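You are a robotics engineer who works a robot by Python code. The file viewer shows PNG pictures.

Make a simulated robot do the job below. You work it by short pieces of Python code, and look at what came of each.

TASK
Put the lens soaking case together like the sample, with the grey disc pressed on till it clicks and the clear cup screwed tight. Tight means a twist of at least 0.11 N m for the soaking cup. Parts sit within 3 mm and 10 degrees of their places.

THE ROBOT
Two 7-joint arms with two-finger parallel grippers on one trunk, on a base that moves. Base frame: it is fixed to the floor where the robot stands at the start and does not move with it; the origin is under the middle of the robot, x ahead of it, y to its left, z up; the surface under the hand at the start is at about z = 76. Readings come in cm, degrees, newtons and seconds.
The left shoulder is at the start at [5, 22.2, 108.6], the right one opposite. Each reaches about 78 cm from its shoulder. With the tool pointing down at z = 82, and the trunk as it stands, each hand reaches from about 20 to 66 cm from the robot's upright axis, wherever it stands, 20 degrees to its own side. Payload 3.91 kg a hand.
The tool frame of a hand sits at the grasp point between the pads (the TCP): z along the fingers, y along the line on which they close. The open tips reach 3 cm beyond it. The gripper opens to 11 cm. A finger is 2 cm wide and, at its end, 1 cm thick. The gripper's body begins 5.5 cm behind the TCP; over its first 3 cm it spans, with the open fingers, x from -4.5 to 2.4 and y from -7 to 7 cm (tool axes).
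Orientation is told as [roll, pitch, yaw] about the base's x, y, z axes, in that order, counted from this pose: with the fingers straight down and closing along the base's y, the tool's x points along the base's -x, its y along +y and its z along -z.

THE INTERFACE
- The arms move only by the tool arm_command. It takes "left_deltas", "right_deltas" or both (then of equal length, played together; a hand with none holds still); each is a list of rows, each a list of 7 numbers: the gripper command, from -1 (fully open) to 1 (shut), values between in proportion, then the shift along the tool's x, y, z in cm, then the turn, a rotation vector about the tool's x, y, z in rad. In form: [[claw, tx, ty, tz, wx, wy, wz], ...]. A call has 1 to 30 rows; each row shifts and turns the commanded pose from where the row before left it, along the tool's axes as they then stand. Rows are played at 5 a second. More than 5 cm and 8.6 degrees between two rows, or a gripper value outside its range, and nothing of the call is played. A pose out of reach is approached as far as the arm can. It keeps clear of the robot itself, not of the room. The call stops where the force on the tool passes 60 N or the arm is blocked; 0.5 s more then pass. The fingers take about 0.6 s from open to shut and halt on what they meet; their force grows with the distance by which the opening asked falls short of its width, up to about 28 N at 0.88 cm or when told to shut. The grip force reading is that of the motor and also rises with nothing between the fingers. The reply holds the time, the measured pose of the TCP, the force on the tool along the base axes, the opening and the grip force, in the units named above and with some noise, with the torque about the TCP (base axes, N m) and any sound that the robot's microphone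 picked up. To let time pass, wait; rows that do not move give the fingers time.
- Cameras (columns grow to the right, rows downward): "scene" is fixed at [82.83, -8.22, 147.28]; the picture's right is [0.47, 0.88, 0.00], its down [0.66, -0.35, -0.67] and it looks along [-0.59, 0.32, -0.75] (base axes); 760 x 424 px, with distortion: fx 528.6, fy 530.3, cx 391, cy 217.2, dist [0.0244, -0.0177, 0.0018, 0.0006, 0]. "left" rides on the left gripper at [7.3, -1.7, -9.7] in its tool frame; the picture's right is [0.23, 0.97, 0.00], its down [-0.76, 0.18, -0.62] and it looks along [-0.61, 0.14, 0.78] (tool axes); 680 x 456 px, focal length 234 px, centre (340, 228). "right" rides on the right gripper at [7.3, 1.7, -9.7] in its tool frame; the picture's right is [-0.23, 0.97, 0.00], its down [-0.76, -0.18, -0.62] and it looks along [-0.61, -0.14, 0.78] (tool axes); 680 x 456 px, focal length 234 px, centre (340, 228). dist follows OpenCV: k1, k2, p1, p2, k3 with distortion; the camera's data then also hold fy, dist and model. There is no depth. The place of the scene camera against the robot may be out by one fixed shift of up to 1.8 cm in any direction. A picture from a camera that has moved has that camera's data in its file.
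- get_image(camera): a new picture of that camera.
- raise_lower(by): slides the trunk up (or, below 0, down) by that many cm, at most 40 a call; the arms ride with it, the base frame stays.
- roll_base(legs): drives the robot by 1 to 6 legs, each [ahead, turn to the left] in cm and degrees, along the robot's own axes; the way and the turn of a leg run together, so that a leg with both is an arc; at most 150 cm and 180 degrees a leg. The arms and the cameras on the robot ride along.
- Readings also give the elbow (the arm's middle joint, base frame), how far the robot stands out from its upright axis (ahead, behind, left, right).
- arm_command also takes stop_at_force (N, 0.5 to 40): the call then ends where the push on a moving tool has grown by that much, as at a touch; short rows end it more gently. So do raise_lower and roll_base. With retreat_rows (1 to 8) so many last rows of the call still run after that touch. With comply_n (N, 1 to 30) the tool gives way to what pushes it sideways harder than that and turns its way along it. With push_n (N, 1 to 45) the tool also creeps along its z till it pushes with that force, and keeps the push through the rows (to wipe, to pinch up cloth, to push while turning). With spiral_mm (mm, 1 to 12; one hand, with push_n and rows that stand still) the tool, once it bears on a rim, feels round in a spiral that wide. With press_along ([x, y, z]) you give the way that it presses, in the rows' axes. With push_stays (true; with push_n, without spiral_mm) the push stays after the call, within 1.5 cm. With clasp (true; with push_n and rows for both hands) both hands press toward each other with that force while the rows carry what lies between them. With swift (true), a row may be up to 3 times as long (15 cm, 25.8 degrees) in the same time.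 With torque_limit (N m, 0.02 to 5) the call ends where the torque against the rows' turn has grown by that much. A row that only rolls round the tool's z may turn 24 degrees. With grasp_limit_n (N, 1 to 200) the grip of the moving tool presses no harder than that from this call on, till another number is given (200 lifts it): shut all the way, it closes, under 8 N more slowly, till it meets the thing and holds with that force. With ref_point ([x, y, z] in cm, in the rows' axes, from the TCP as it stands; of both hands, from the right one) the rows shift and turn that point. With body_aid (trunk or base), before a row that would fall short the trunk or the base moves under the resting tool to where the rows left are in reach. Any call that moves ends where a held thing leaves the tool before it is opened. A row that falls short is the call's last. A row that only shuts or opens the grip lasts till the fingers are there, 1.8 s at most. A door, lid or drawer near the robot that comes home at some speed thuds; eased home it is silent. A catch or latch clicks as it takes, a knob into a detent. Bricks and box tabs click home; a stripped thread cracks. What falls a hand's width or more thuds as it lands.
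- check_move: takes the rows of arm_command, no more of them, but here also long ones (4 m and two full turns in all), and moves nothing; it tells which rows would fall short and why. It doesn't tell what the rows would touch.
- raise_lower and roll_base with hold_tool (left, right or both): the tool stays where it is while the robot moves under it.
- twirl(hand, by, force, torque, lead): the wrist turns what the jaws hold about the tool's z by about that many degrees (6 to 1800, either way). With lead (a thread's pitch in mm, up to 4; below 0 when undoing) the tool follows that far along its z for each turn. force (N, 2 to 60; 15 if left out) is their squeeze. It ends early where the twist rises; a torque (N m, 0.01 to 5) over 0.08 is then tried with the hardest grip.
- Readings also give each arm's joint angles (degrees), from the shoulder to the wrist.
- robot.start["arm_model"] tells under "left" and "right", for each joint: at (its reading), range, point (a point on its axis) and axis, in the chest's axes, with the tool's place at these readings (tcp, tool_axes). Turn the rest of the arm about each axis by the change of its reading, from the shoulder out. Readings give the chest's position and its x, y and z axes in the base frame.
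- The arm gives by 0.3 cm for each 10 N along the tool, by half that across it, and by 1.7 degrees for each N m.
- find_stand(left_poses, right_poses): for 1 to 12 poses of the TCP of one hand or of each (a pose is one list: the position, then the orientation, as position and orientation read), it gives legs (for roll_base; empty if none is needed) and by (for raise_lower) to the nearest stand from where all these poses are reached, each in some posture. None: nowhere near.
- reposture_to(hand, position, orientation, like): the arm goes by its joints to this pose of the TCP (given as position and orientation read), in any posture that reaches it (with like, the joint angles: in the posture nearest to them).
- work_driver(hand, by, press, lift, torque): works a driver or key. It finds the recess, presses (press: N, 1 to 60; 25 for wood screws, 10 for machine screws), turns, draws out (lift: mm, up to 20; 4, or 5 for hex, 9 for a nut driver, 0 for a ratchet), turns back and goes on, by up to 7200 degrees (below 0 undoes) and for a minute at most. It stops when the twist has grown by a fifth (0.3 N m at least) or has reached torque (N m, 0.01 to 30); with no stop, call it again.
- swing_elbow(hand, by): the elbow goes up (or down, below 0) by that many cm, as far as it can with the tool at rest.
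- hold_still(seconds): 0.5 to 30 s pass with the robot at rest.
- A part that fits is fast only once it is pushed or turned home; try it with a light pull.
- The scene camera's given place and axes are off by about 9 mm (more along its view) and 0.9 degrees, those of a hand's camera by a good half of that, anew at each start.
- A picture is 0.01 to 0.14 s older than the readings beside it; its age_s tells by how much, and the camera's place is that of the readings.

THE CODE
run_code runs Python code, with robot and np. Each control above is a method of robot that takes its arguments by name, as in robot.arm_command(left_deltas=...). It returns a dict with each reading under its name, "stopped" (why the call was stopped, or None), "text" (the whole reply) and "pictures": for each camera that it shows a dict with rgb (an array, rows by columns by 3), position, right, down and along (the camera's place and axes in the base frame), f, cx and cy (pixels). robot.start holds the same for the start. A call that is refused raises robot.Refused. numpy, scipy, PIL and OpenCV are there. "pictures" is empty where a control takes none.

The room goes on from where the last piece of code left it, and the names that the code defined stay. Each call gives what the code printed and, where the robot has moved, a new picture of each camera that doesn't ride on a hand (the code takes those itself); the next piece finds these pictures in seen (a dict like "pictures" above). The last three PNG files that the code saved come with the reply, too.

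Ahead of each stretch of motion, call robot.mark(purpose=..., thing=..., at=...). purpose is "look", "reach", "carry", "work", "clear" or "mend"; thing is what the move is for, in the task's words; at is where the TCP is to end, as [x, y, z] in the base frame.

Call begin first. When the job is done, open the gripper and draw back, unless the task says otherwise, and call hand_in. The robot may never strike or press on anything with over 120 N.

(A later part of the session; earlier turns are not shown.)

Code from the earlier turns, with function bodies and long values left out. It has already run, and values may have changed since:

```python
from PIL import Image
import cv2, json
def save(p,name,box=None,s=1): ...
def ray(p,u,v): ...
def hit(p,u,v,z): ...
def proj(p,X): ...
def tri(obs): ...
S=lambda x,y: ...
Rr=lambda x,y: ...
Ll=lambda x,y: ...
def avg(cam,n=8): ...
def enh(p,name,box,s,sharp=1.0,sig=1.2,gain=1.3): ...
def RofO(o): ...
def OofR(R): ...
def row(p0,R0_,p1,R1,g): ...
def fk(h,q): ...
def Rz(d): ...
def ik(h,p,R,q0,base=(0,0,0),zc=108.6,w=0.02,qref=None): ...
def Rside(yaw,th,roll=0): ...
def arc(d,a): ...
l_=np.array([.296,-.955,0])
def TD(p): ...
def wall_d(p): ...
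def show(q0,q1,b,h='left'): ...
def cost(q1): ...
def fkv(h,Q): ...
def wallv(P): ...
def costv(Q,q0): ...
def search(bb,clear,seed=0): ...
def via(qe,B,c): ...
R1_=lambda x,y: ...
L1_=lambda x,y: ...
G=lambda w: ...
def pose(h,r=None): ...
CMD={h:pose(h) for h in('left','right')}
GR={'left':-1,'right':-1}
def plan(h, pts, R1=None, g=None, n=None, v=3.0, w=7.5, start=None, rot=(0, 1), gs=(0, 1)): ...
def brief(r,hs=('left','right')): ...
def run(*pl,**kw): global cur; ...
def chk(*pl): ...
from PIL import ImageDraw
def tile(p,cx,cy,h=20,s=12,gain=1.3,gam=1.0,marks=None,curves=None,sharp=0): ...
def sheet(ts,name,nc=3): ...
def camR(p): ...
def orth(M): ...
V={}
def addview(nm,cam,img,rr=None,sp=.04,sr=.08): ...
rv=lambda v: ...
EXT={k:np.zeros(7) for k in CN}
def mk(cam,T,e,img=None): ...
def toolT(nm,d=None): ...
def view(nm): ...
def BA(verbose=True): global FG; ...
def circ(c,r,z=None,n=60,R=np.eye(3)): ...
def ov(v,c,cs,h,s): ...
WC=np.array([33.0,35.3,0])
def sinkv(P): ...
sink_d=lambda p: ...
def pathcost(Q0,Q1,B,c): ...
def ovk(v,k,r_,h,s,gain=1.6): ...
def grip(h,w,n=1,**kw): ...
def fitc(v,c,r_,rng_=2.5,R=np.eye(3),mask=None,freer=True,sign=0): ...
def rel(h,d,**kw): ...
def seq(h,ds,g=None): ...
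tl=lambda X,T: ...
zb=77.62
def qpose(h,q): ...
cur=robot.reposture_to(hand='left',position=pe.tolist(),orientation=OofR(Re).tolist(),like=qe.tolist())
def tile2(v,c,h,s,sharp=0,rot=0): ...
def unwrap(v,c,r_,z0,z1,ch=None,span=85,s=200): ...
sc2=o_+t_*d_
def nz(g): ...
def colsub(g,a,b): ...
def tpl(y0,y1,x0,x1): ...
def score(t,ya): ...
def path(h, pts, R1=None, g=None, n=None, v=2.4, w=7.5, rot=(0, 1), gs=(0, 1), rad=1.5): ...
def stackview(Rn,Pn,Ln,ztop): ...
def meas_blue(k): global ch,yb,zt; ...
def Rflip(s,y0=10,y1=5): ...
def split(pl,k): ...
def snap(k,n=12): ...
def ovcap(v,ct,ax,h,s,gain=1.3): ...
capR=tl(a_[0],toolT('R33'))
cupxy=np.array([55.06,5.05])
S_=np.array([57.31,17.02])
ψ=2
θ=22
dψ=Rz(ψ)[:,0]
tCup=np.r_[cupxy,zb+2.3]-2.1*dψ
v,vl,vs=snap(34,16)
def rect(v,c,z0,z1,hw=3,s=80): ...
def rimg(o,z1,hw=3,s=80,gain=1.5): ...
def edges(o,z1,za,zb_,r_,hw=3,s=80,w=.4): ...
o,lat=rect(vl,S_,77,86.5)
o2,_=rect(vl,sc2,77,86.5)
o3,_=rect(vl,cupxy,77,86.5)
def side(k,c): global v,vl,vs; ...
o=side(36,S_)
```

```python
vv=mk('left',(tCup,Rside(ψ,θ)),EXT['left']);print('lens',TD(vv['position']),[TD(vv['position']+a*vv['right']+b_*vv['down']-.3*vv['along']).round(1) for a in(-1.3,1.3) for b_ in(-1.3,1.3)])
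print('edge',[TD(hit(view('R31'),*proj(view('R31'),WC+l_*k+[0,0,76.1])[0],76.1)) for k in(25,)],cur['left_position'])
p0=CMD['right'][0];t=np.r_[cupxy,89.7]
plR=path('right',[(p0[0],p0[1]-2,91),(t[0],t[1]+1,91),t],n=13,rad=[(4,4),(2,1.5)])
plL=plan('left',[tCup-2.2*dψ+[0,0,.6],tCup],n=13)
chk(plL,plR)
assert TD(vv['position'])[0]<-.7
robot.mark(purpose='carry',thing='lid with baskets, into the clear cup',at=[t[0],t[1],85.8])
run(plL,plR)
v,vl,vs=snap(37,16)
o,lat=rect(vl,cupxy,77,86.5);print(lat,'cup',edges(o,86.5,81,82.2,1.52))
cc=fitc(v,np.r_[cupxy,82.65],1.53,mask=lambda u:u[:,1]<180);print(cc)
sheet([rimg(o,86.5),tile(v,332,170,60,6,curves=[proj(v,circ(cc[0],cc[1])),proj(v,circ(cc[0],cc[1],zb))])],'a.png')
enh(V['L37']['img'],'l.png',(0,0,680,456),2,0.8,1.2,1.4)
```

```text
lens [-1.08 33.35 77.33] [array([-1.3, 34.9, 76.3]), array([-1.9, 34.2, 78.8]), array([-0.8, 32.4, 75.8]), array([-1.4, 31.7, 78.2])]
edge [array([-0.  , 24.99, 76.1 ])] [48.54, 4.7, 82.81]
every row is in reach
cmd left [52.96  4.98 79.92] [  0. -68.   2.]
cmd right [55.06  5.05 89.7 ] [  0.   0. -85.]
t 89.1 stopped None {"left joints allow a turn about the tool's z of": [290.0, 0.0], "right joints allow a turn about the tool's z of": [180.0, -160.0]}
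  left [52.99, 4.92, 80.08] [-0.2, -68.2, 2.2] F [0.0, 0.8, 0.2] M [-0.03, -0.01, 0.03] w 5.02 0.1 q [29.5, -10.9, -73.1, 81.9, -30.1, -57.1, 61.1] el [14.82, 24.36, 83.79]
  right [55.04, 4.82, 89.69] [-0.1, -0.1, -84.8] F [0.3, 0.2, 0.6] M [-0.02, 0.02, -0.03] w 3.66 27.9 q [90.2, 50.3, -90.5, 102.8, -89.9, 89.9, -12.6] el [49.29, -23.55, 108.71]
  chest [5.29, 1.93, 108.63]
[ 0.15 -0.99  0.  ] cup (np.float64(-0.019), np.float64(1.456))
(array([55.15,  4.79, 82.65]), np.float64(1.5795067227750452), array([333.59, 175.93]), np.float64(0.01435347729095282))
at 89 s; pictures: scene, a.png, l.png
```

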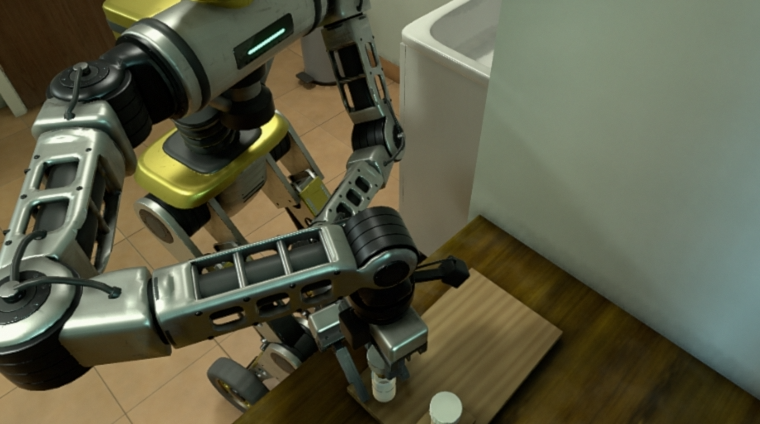

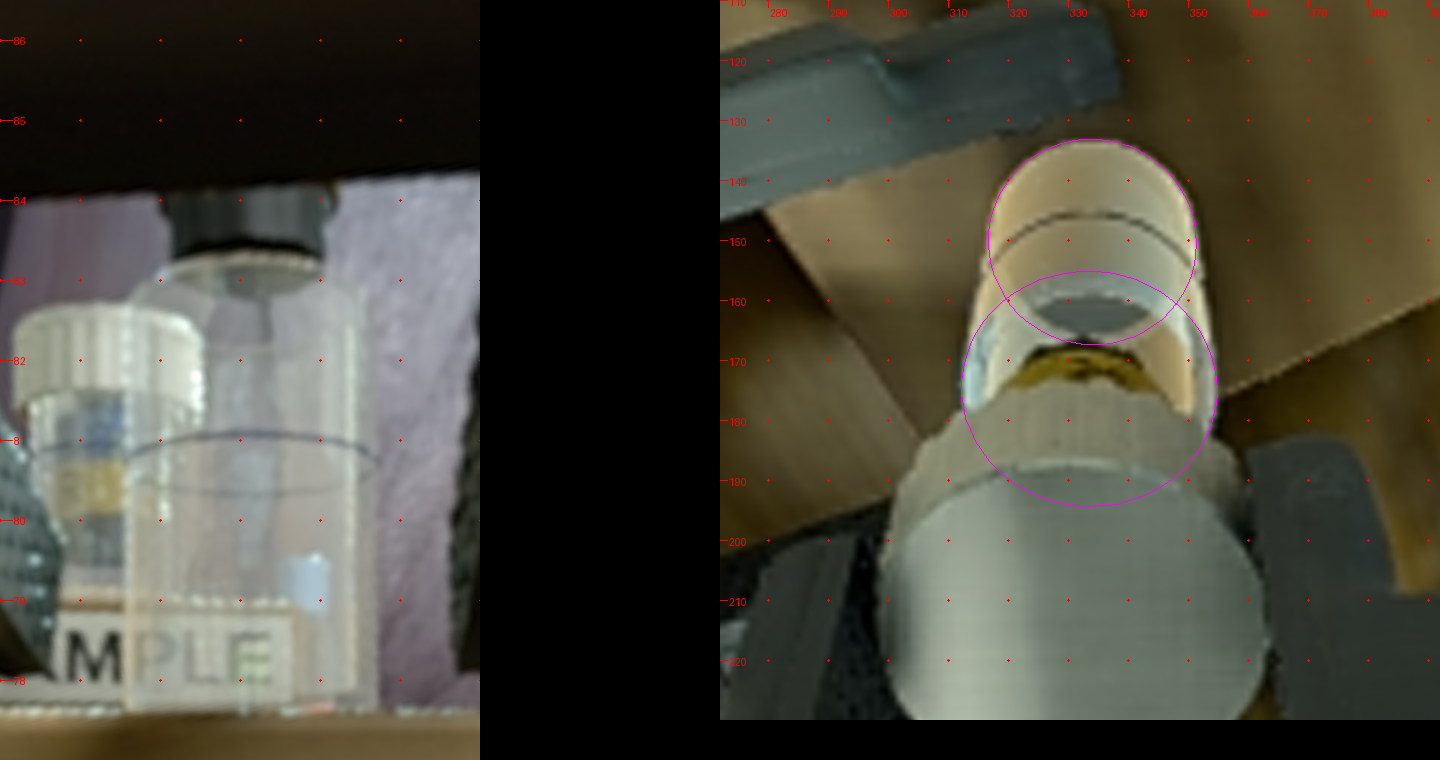

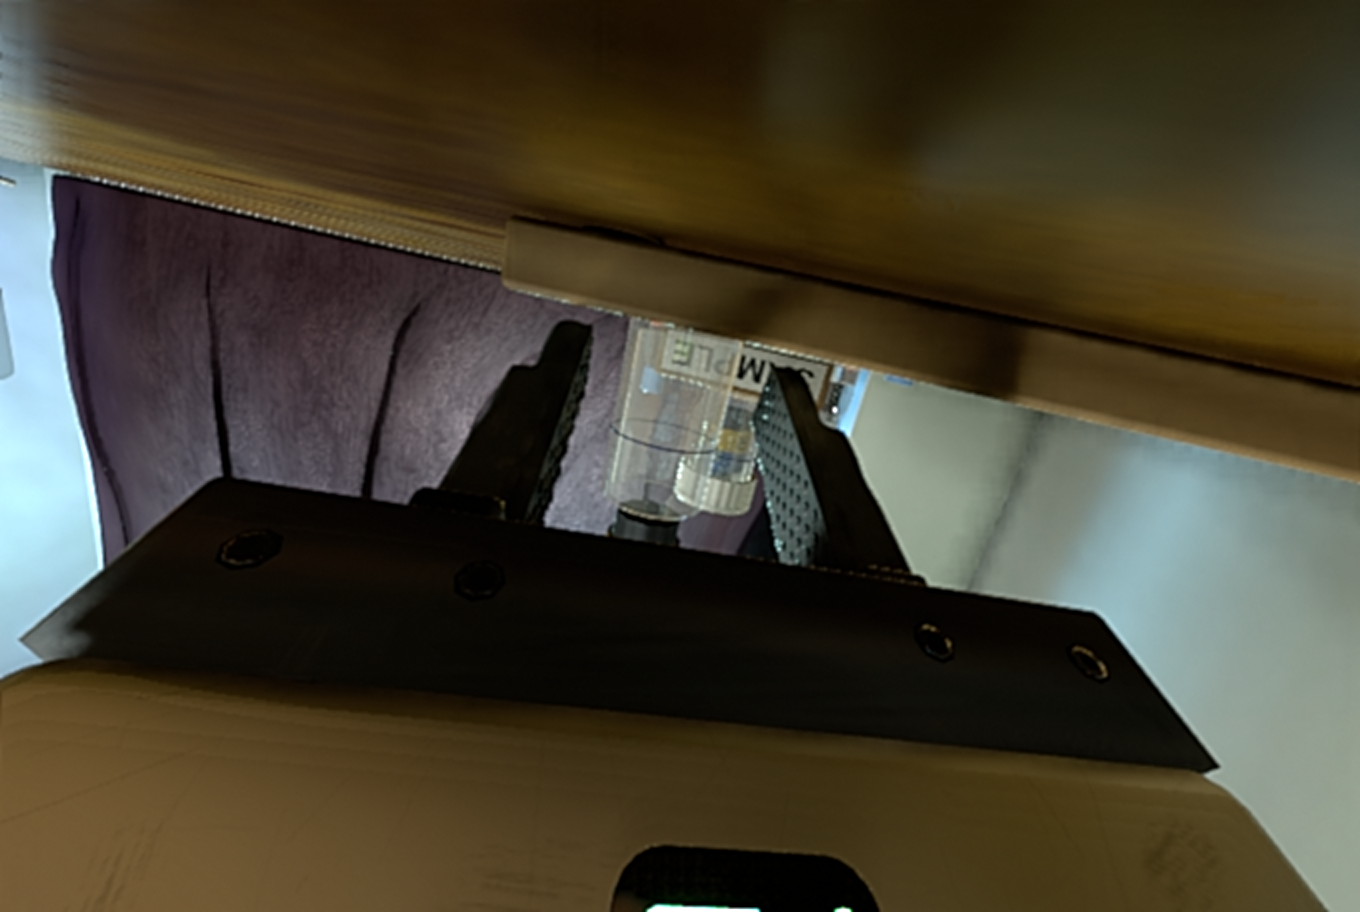

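```python
robot.mark(purpose='reach',thing='clear cup',at=list(CMD['left'][0]))
grip('left',None,grasp_limit_n=22)
def cupmeas(k,zs=(83.45,83.9,.95)):
    global v,vl,vs,o
    v,vl,vs=snap(k,16);o,lat=rect(vl,cupxy,77,86.5);T=toolT('R%d'%k);ct=T[0]+T[1]@capR
    print('cup',edges(o,86.5,77.7,78.9,1.55,w=.3),'part',edges(o,86.5,*zs))
    cc=fitc(v,np.r_[ct[:2],zb+.03],1.56,mask=lambda u:u[:,1]<proj(v,np.r_[ct[:2],zb])[0,1]-2,freer=False,rng_=3);print('cup foot - lid',cc[0]-ct,cc[3])
    sheet([rimg(o,86.5),tile(v,332,170,60,6,curves=[proj(v,circ(cc[0],cc[1])),proj(v,circ(cc[0],cc[1],82.65))])],'a.png')
cupmeas(38)
```

```text
cmd left [52.96  4.98 79.92] [  0. -68.   2.]
t 90.0 stopped None {'left_mean force': [0.02, -0.28, -0.26], 'right_mean force': [0.09, -0.14, -0.05], "left joints allow a turn about the tool's z of": [290.0, 0.0]}
  left [53.01, 4.92, 80.07] [-0.2, -68.1, 2.1] F [-0.1, 0.1, 0.2] M [0.01, 0.0, 0.01] w 3.01 21.9 q [29.5, -10.9, -73.1, 81.8, -30.1, -57.1, 61.1] el [14.82, 24.36, 83.79]
  chest [5.29, 1.93, 108.63]
cup (np.float64(0.081), np.float64(1.594)) part (np.float64(0.069), np.float64(0.956))
cup foot - lid [  0.13  -0.01 -10.2 ] 0.0075513973143660484
at 90 s; pictures: scene, a.png
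```

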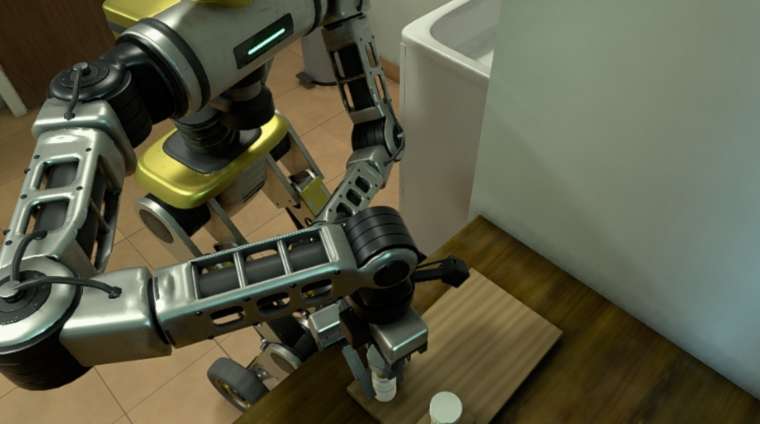

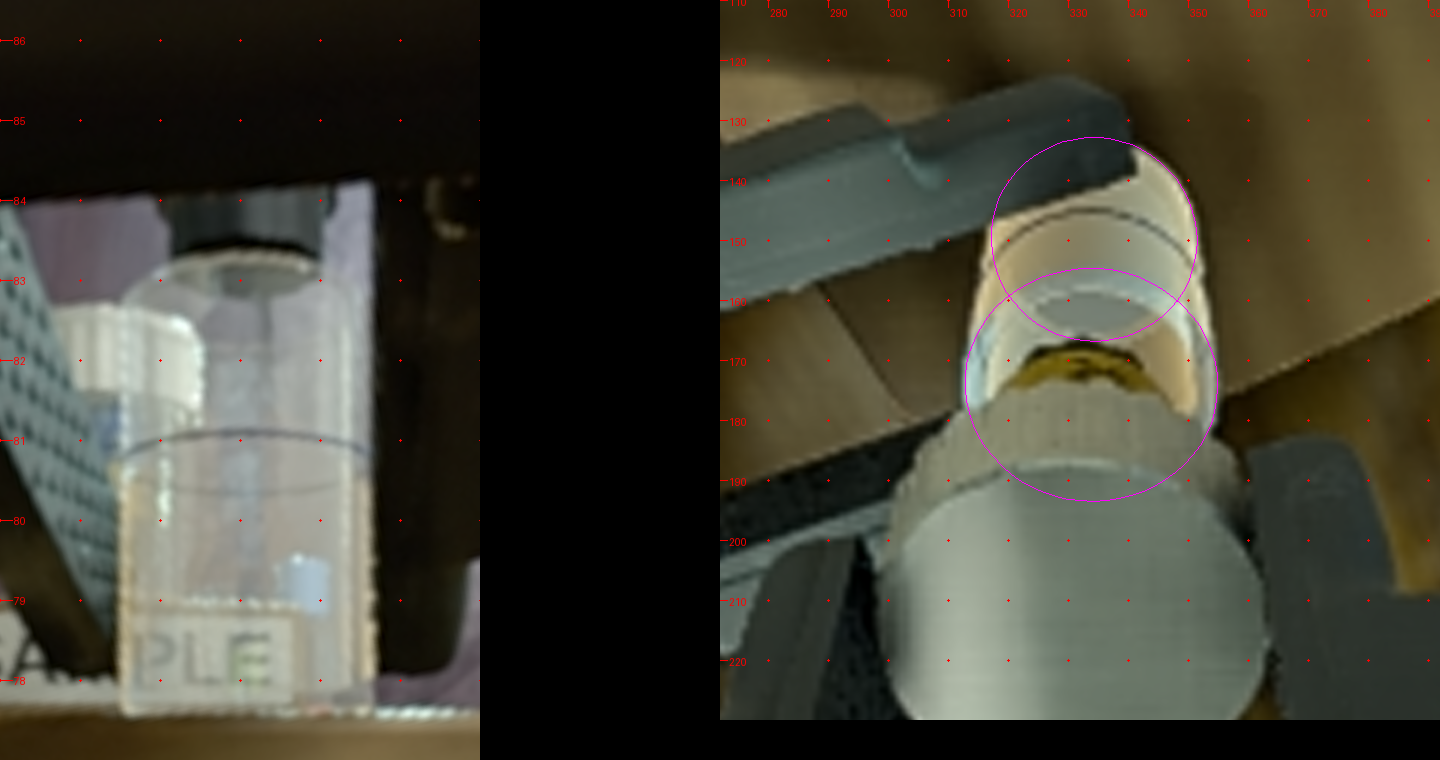

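```python
robot.mark(purpose='carry',thing='lid with baskets, into the clear cup',at=[55.16,5.0,85.7])
run(seq('right',[(.11,0,-.3)]+[(0,0,-.44)]*7),stop_at_force=4)
cupmeas(39,(83.3,83.9,1.88))
```

```text
cmd right [55.17  5.05 86.32] [  0.   0. -85.]
t 92.0 stopped None {"right joints allow a turn about the tool's z of": [180.0, -160.0]}
  right [55.18, 5.0, 86.37] [-0.1, -0.1, -84.8] F [-0.2, -0.3, -0.5] M [0.04, -0.01, 0.0] w 3.66 27.6 q [86.7, 50.0, -91.9, 102.1, -93.1, 86.2, -12.9] el [49.41, -23.19, 107.39]
  chest [5.29, 1.93, 108.63]
cup (np.float64(0.081), np.float64(1.594)) part (np.float64(-0.112), np.float64(1.763))
cup foot - lid [-0.    0.02 -6.86] 0.0158411323782095
at 92 s; pictures: scene, a.png
```

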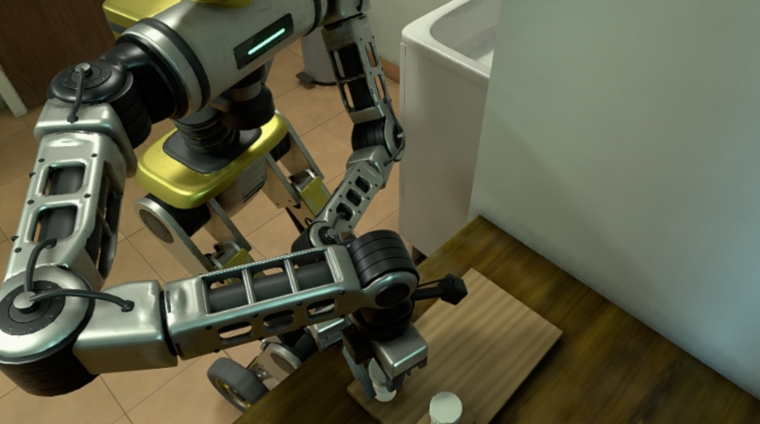

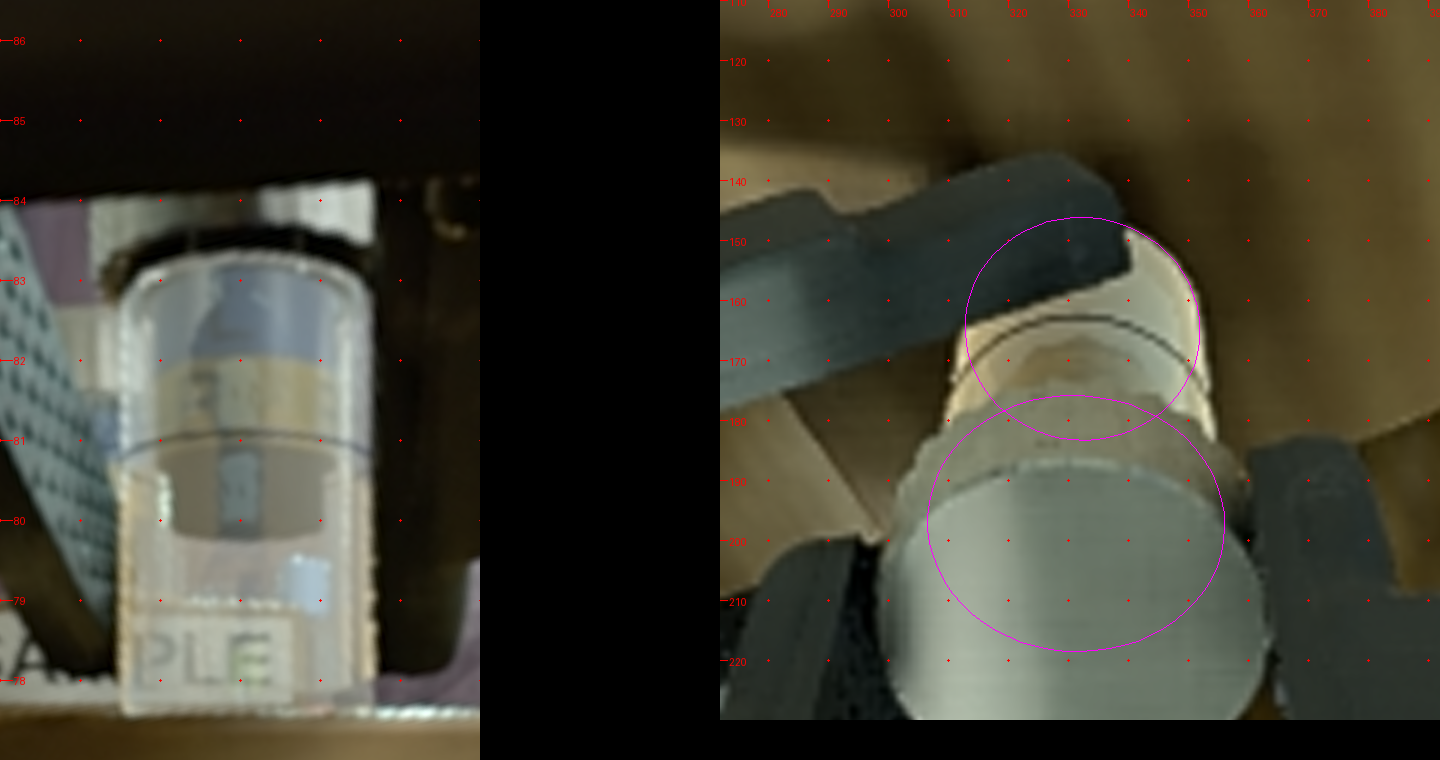

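```python
print(edges(o,86.5,80.0,80.6,.95,w=.15))
run(seq('right',[(0,0,-.15)]*10),stop_at_force=4)
cupmeas(40,(79.4,79.9,.95))
```

```text
(np.float64(0.075), np.float64(0.962))
cmd right [55.17  5.05 84.82] [  0.   0. -85.]
t 94.2 stopped stopped in row 8 (right hand): the force on the tool changed by as much as was asked; the commanded pose now lies on the row's line, as far along as the tool got {"right joints allow a turn about the tool's z of": [180.0, -160.0], 'stopped in row 8 (right hand)': "the force on the tool changed by as much as was asked; the commanded pose now lies on the row's line, as far along as the tool got"}
  right [55.18, 4.93, 85.55] [-0.2, -0.1, -84.8] F [0.2, 0.0, 0.7] M [0.02, 0.08, 0.01] w 3.66 28.3 q [85.8, 49.9, -92.2, 101.7, -93.7, 85.4, -13.0] el [49.4, -22.88, 107.11]
  chest [5.29, 1.93, 108.63]
cup (np.float64(0.081), np.float64(1.594)) part (np.float64(0.225), np.float64(1.125))
cup foot - lid [-0.01  0.03 -6.04] 0.008626616877976279
at 94 s; pictures: scene, a.png
```

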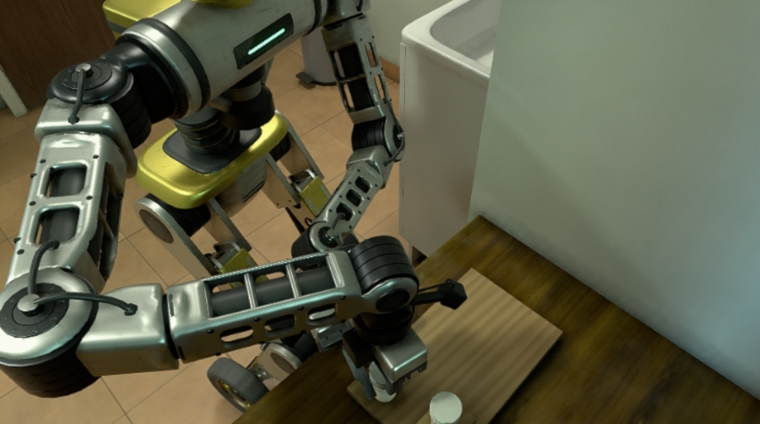

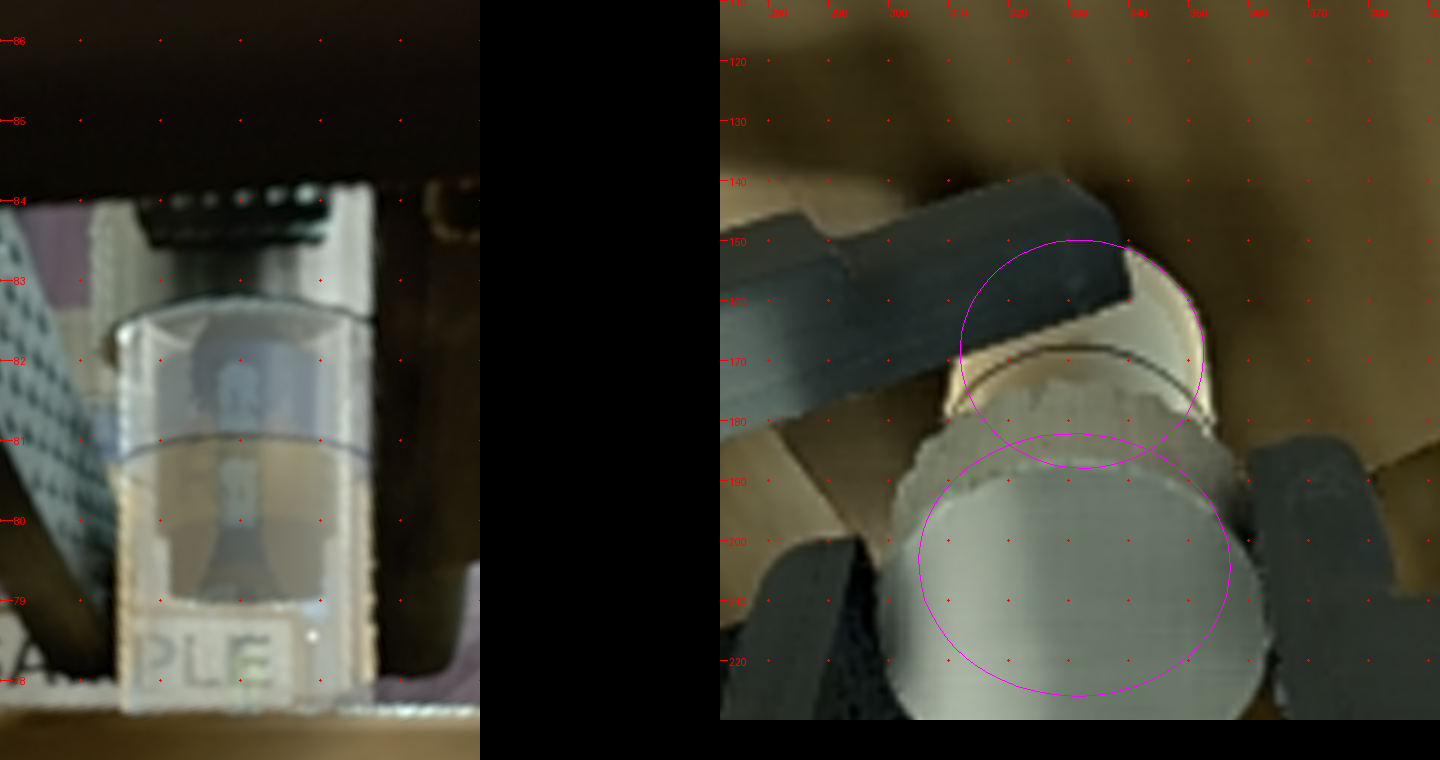

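```python
robot.mark(purpose='work',thing='clear cup',at=[55.18,4.95,85.15])
cur=robot.twirl(hand='right',by=900,force=12,torque=0.17,lead=3);print(cur['text'])
CMD['right']=pose('right');GR['right']=G(cur['right_gripper_width'])
cupmeas(41,(79.0,79.5,.95))
```

```text
time: 122.6
left_position: [53.04, 4.93, 80.03]
left_orientation: [-0.2, -68.3, 2.1]
left_wrist_force: [0.1, -0.5, 0.4]
left_mean force: [0.73, -0.08, 0.11]
left_moment: [-0.01, -0.03, -0.03]
left_gripper_width: 3.01
left_finger_force: 22.1
left_joint angles: [29.5, -10.9, -73.1, 81.7, -30.1, -57.0, 61.1]
left_elbow: [14.82, 24.36, 83.79]
right_position: [55.17, 5.09, 85.07]
right_orientation: [-0.1, -0.3, -83.2]
right_wrist_force: [0.1, 0.3, 0.4]
right_mean force: [-0.2, 0.0, -0.29]
right_moment: [-0.01, -0.05, 0.01]
right_gripper_width: 5.71
right_finger_force: 0.0
right_joint angles: [72.8, 48.8, -76.0, 101.7, -100.9, 93.5, -15.4]
right_elbow: [48.75, -23.3, 103.02]
trunk travel left (down, up): [-32.9, 15.3]
robot x, y, heading: [5.13, 2.01, 30.2]
stands out: [51.8, 29.3, 29.3, 50.1]
chest position: [5.29, 1.93, 108.63]
chest axes: [[0.865, 0.5018, 0.0], [-0.5018, 0.865, 0.0], [0.0, 0.0, 1.0]]
fingers rolled: 524.0
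strokes: 6
stopped: the twist at the wrist rose to the torque asked for
cup (np.float64(0.075), np.float64(1.6)) part (np.float64(0.081), np.float64(0.969))
cup foot - lid [-0.01  0.07 -5.56] 0.007689867446356025
at 123 s; pictures: scene, a.png
```

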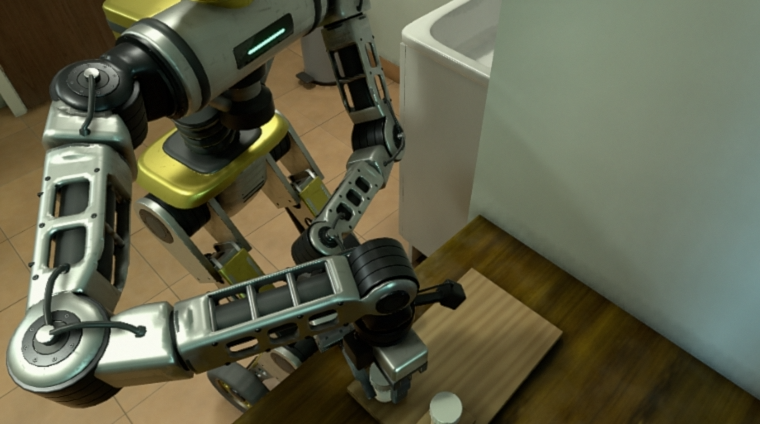

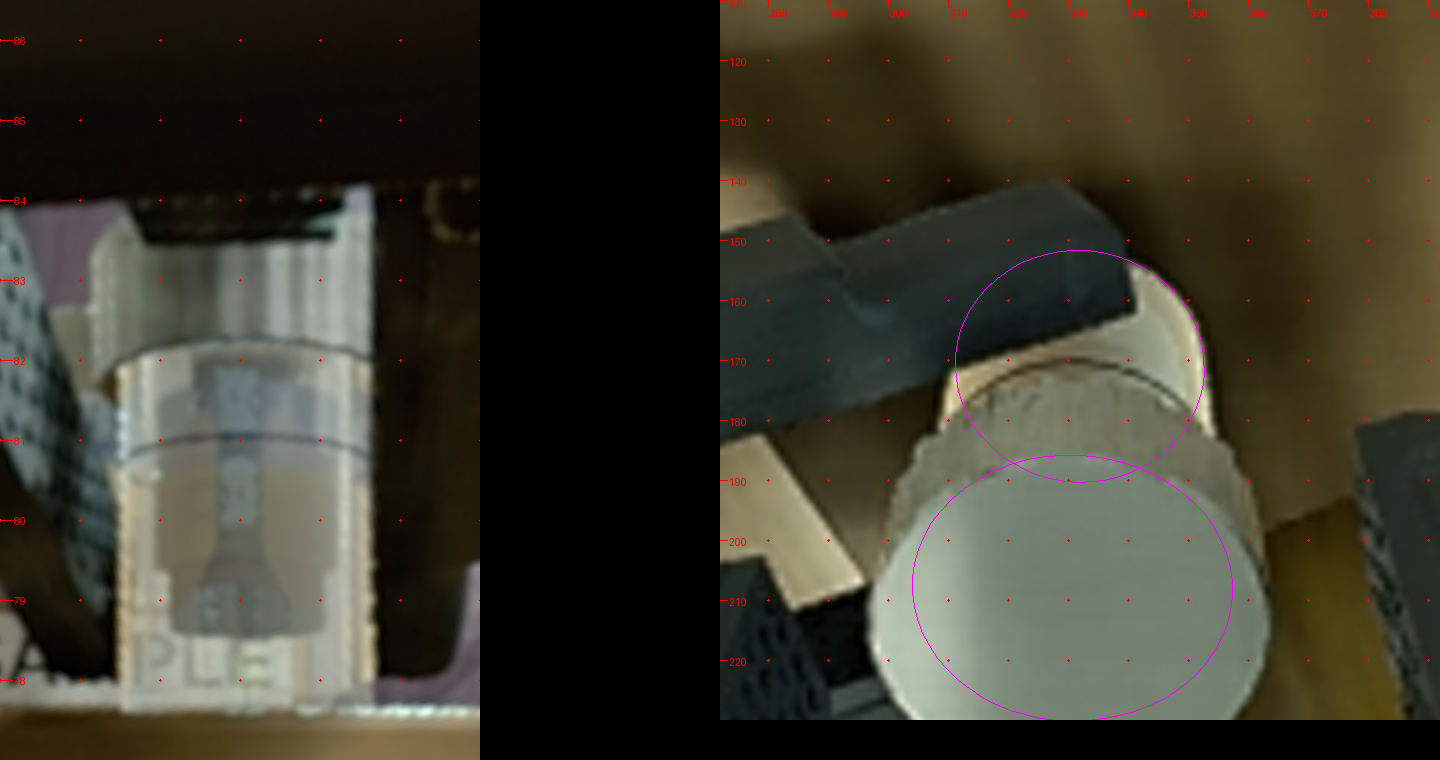

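```python
robot.mark(purpose='clear',thing='lens soaking case',at=[53.5,2,98])
grip('left',5.6)
p0=CMD['left'][0];plL=plan('left',[p0-5*dψ+[0,0,1.5],p0-10*dψ+[0,2.5,4]],n=9)
p0=CMD['right'][0];plR=plan('right',[p0+[0,0,9],(53.5,2,98)],n=9)
chk(plL,plR);run(plL,plR)
v,vl,vs=snap(42,40)
o,_=rect(vl,cupxy,77,84.5);o2,_=rect(vl,sc2,79.1,86.6)
print('sample moved?',fitc(view('P0'),np.array([63.31,9.24,85.36]),1.88,sign=1)[0],fitc(vs,np.array([63.31,9.24,85.36]),1.88,sign=1)[0])
print('my top',fitc(vs,np.r_[cupxy,83.25],1.88,sign=1))
sheet([rimg(o,84.5),rimg(o2,86.6),tile(vs,415,385,40,7)],'a.png')
enh(V['R42']['img'],'r.png',(0,0,680,456),2,0.3,1.2,1.3)
enh(V['L42']['img'],'l.png',(220,80,440,230),5,0.8,1.2,1.4)
```

```text
cmd left [52.96  4.98 79.92] [  0. -68.   2.]
t 123.2 stopped None {'left_mean force': [0.11, -0.15, 0.15], 'right_mean force': [-0.34, -0.15, -0.47], "left joints allow a turn about the tool's z of": [290.0, 0.0]}
  left [53.04, 4.94, 80.03] [-0.2, -68.3, 2.1] F [0.8, -0.2, 0.1] M [0.03, 0.04, -0.06] w 5.63 0.0 q [29.5, -10.9, -73.1, 81.7, -30.1, -57.0, 61.1] el [14.82, 24.36, 83.79]
  chest [5.29, 1.93, 108.63]
every row is in reach
cmd left [42.97  7.13 83.92] [  0. -68.   2.]
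cmd right [53.5  2.  98. ] [ -0.1  -0.3 -83.2]
t 125.5 stopped None {"left joints allow a turn about the tool's z of": [310.0, -20.0], "right joints allow a turn about the tool's z of": [180.0, -160.0]}
  left [42.98, 7.14, 83.94] [-0.2, -68.2, 2.1] F [-0.1, -0.6, 0.0] M [-0.01, -0.01, 0.0] w 5.63 0.0 q [22.6, 1.5, -76.4, 111.5, -30.8, -72.0, 54.3] el [8.91, 28.42, 81.09]
  right [53.34, 1.83, 98.1] [-0.1, -0.3, -83.2] F [0.5, -0.7, 0.0] M [0.0, 0.04, 0.01] w 5.71 0.0 q [92.7, 54.7, -76.7, 107.8, -83.7, 104.7, -12.6] el [48.87, -25.47, 109.92]
  chest [5.24, 1.93, 108.64]
sample moved? [63.24  9.25 85.36] [63.25  9.25 85.36]
my top (array([54.96,  5.18, 83.25]), np.float64(1.917084407829887), array([383.65, 370.8 ]), np.float64(0.028803469950698046))
at 125 s; pictures: scene, a.png, r.png, l.png
```

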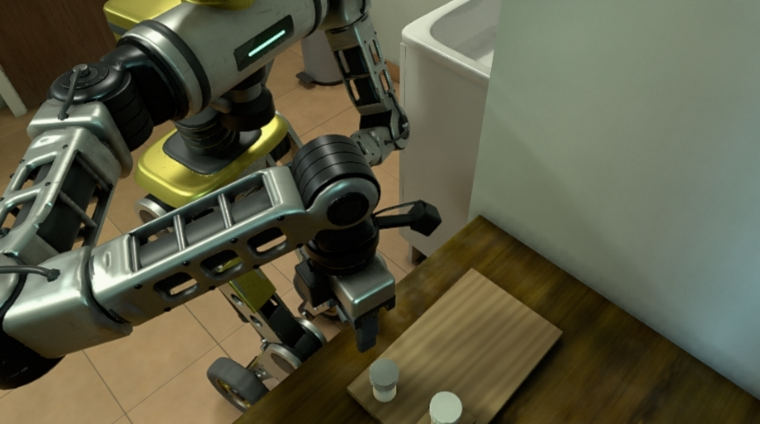

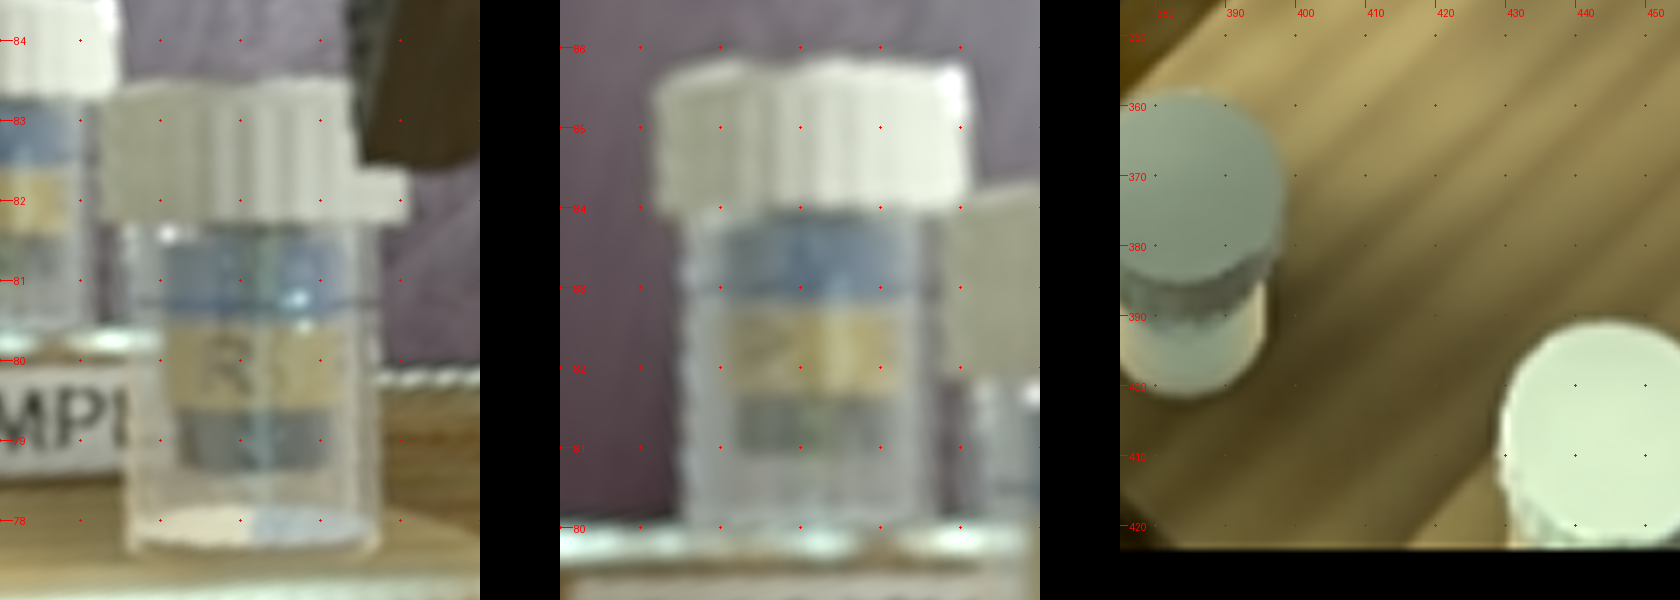

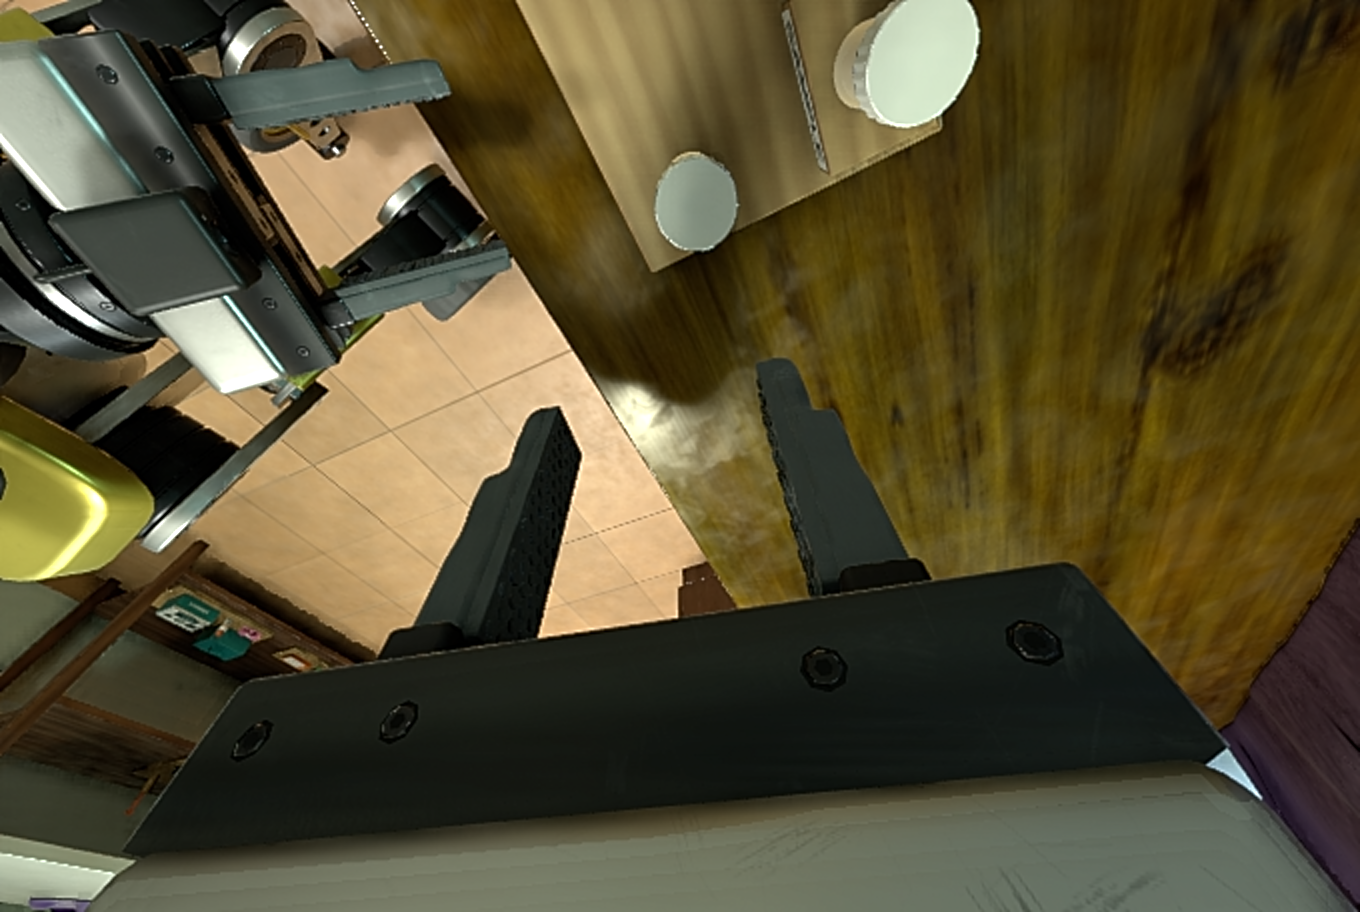

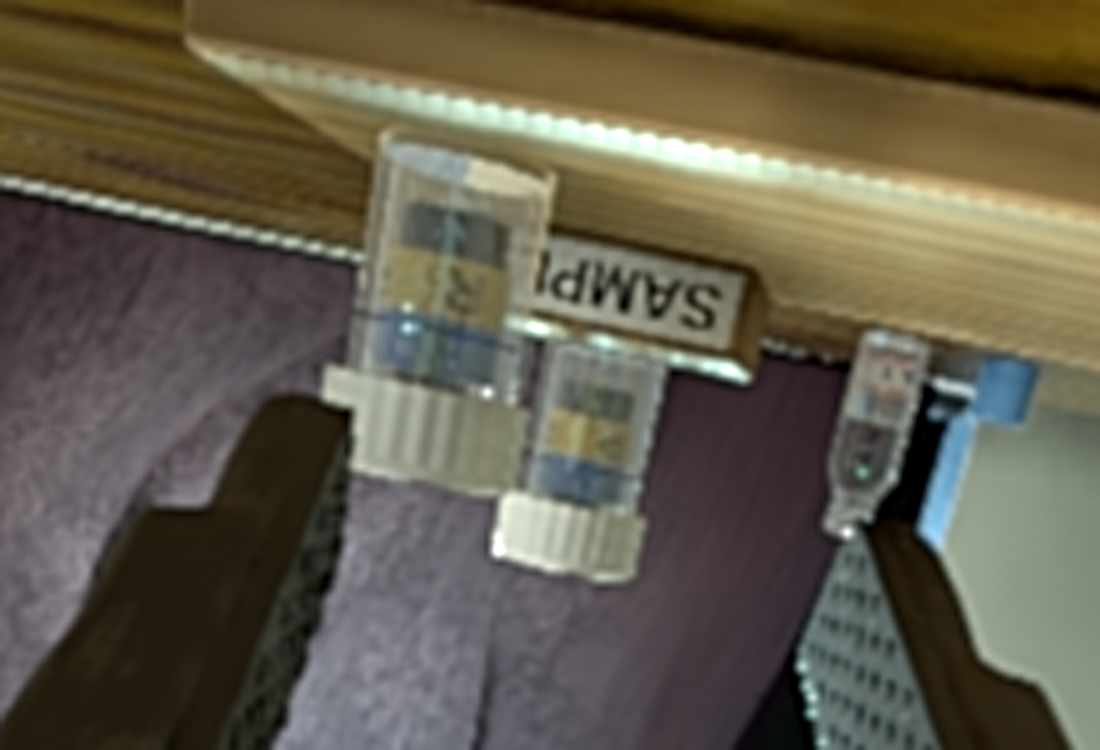

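Request:
hand_in()

```text
Handed in.
```

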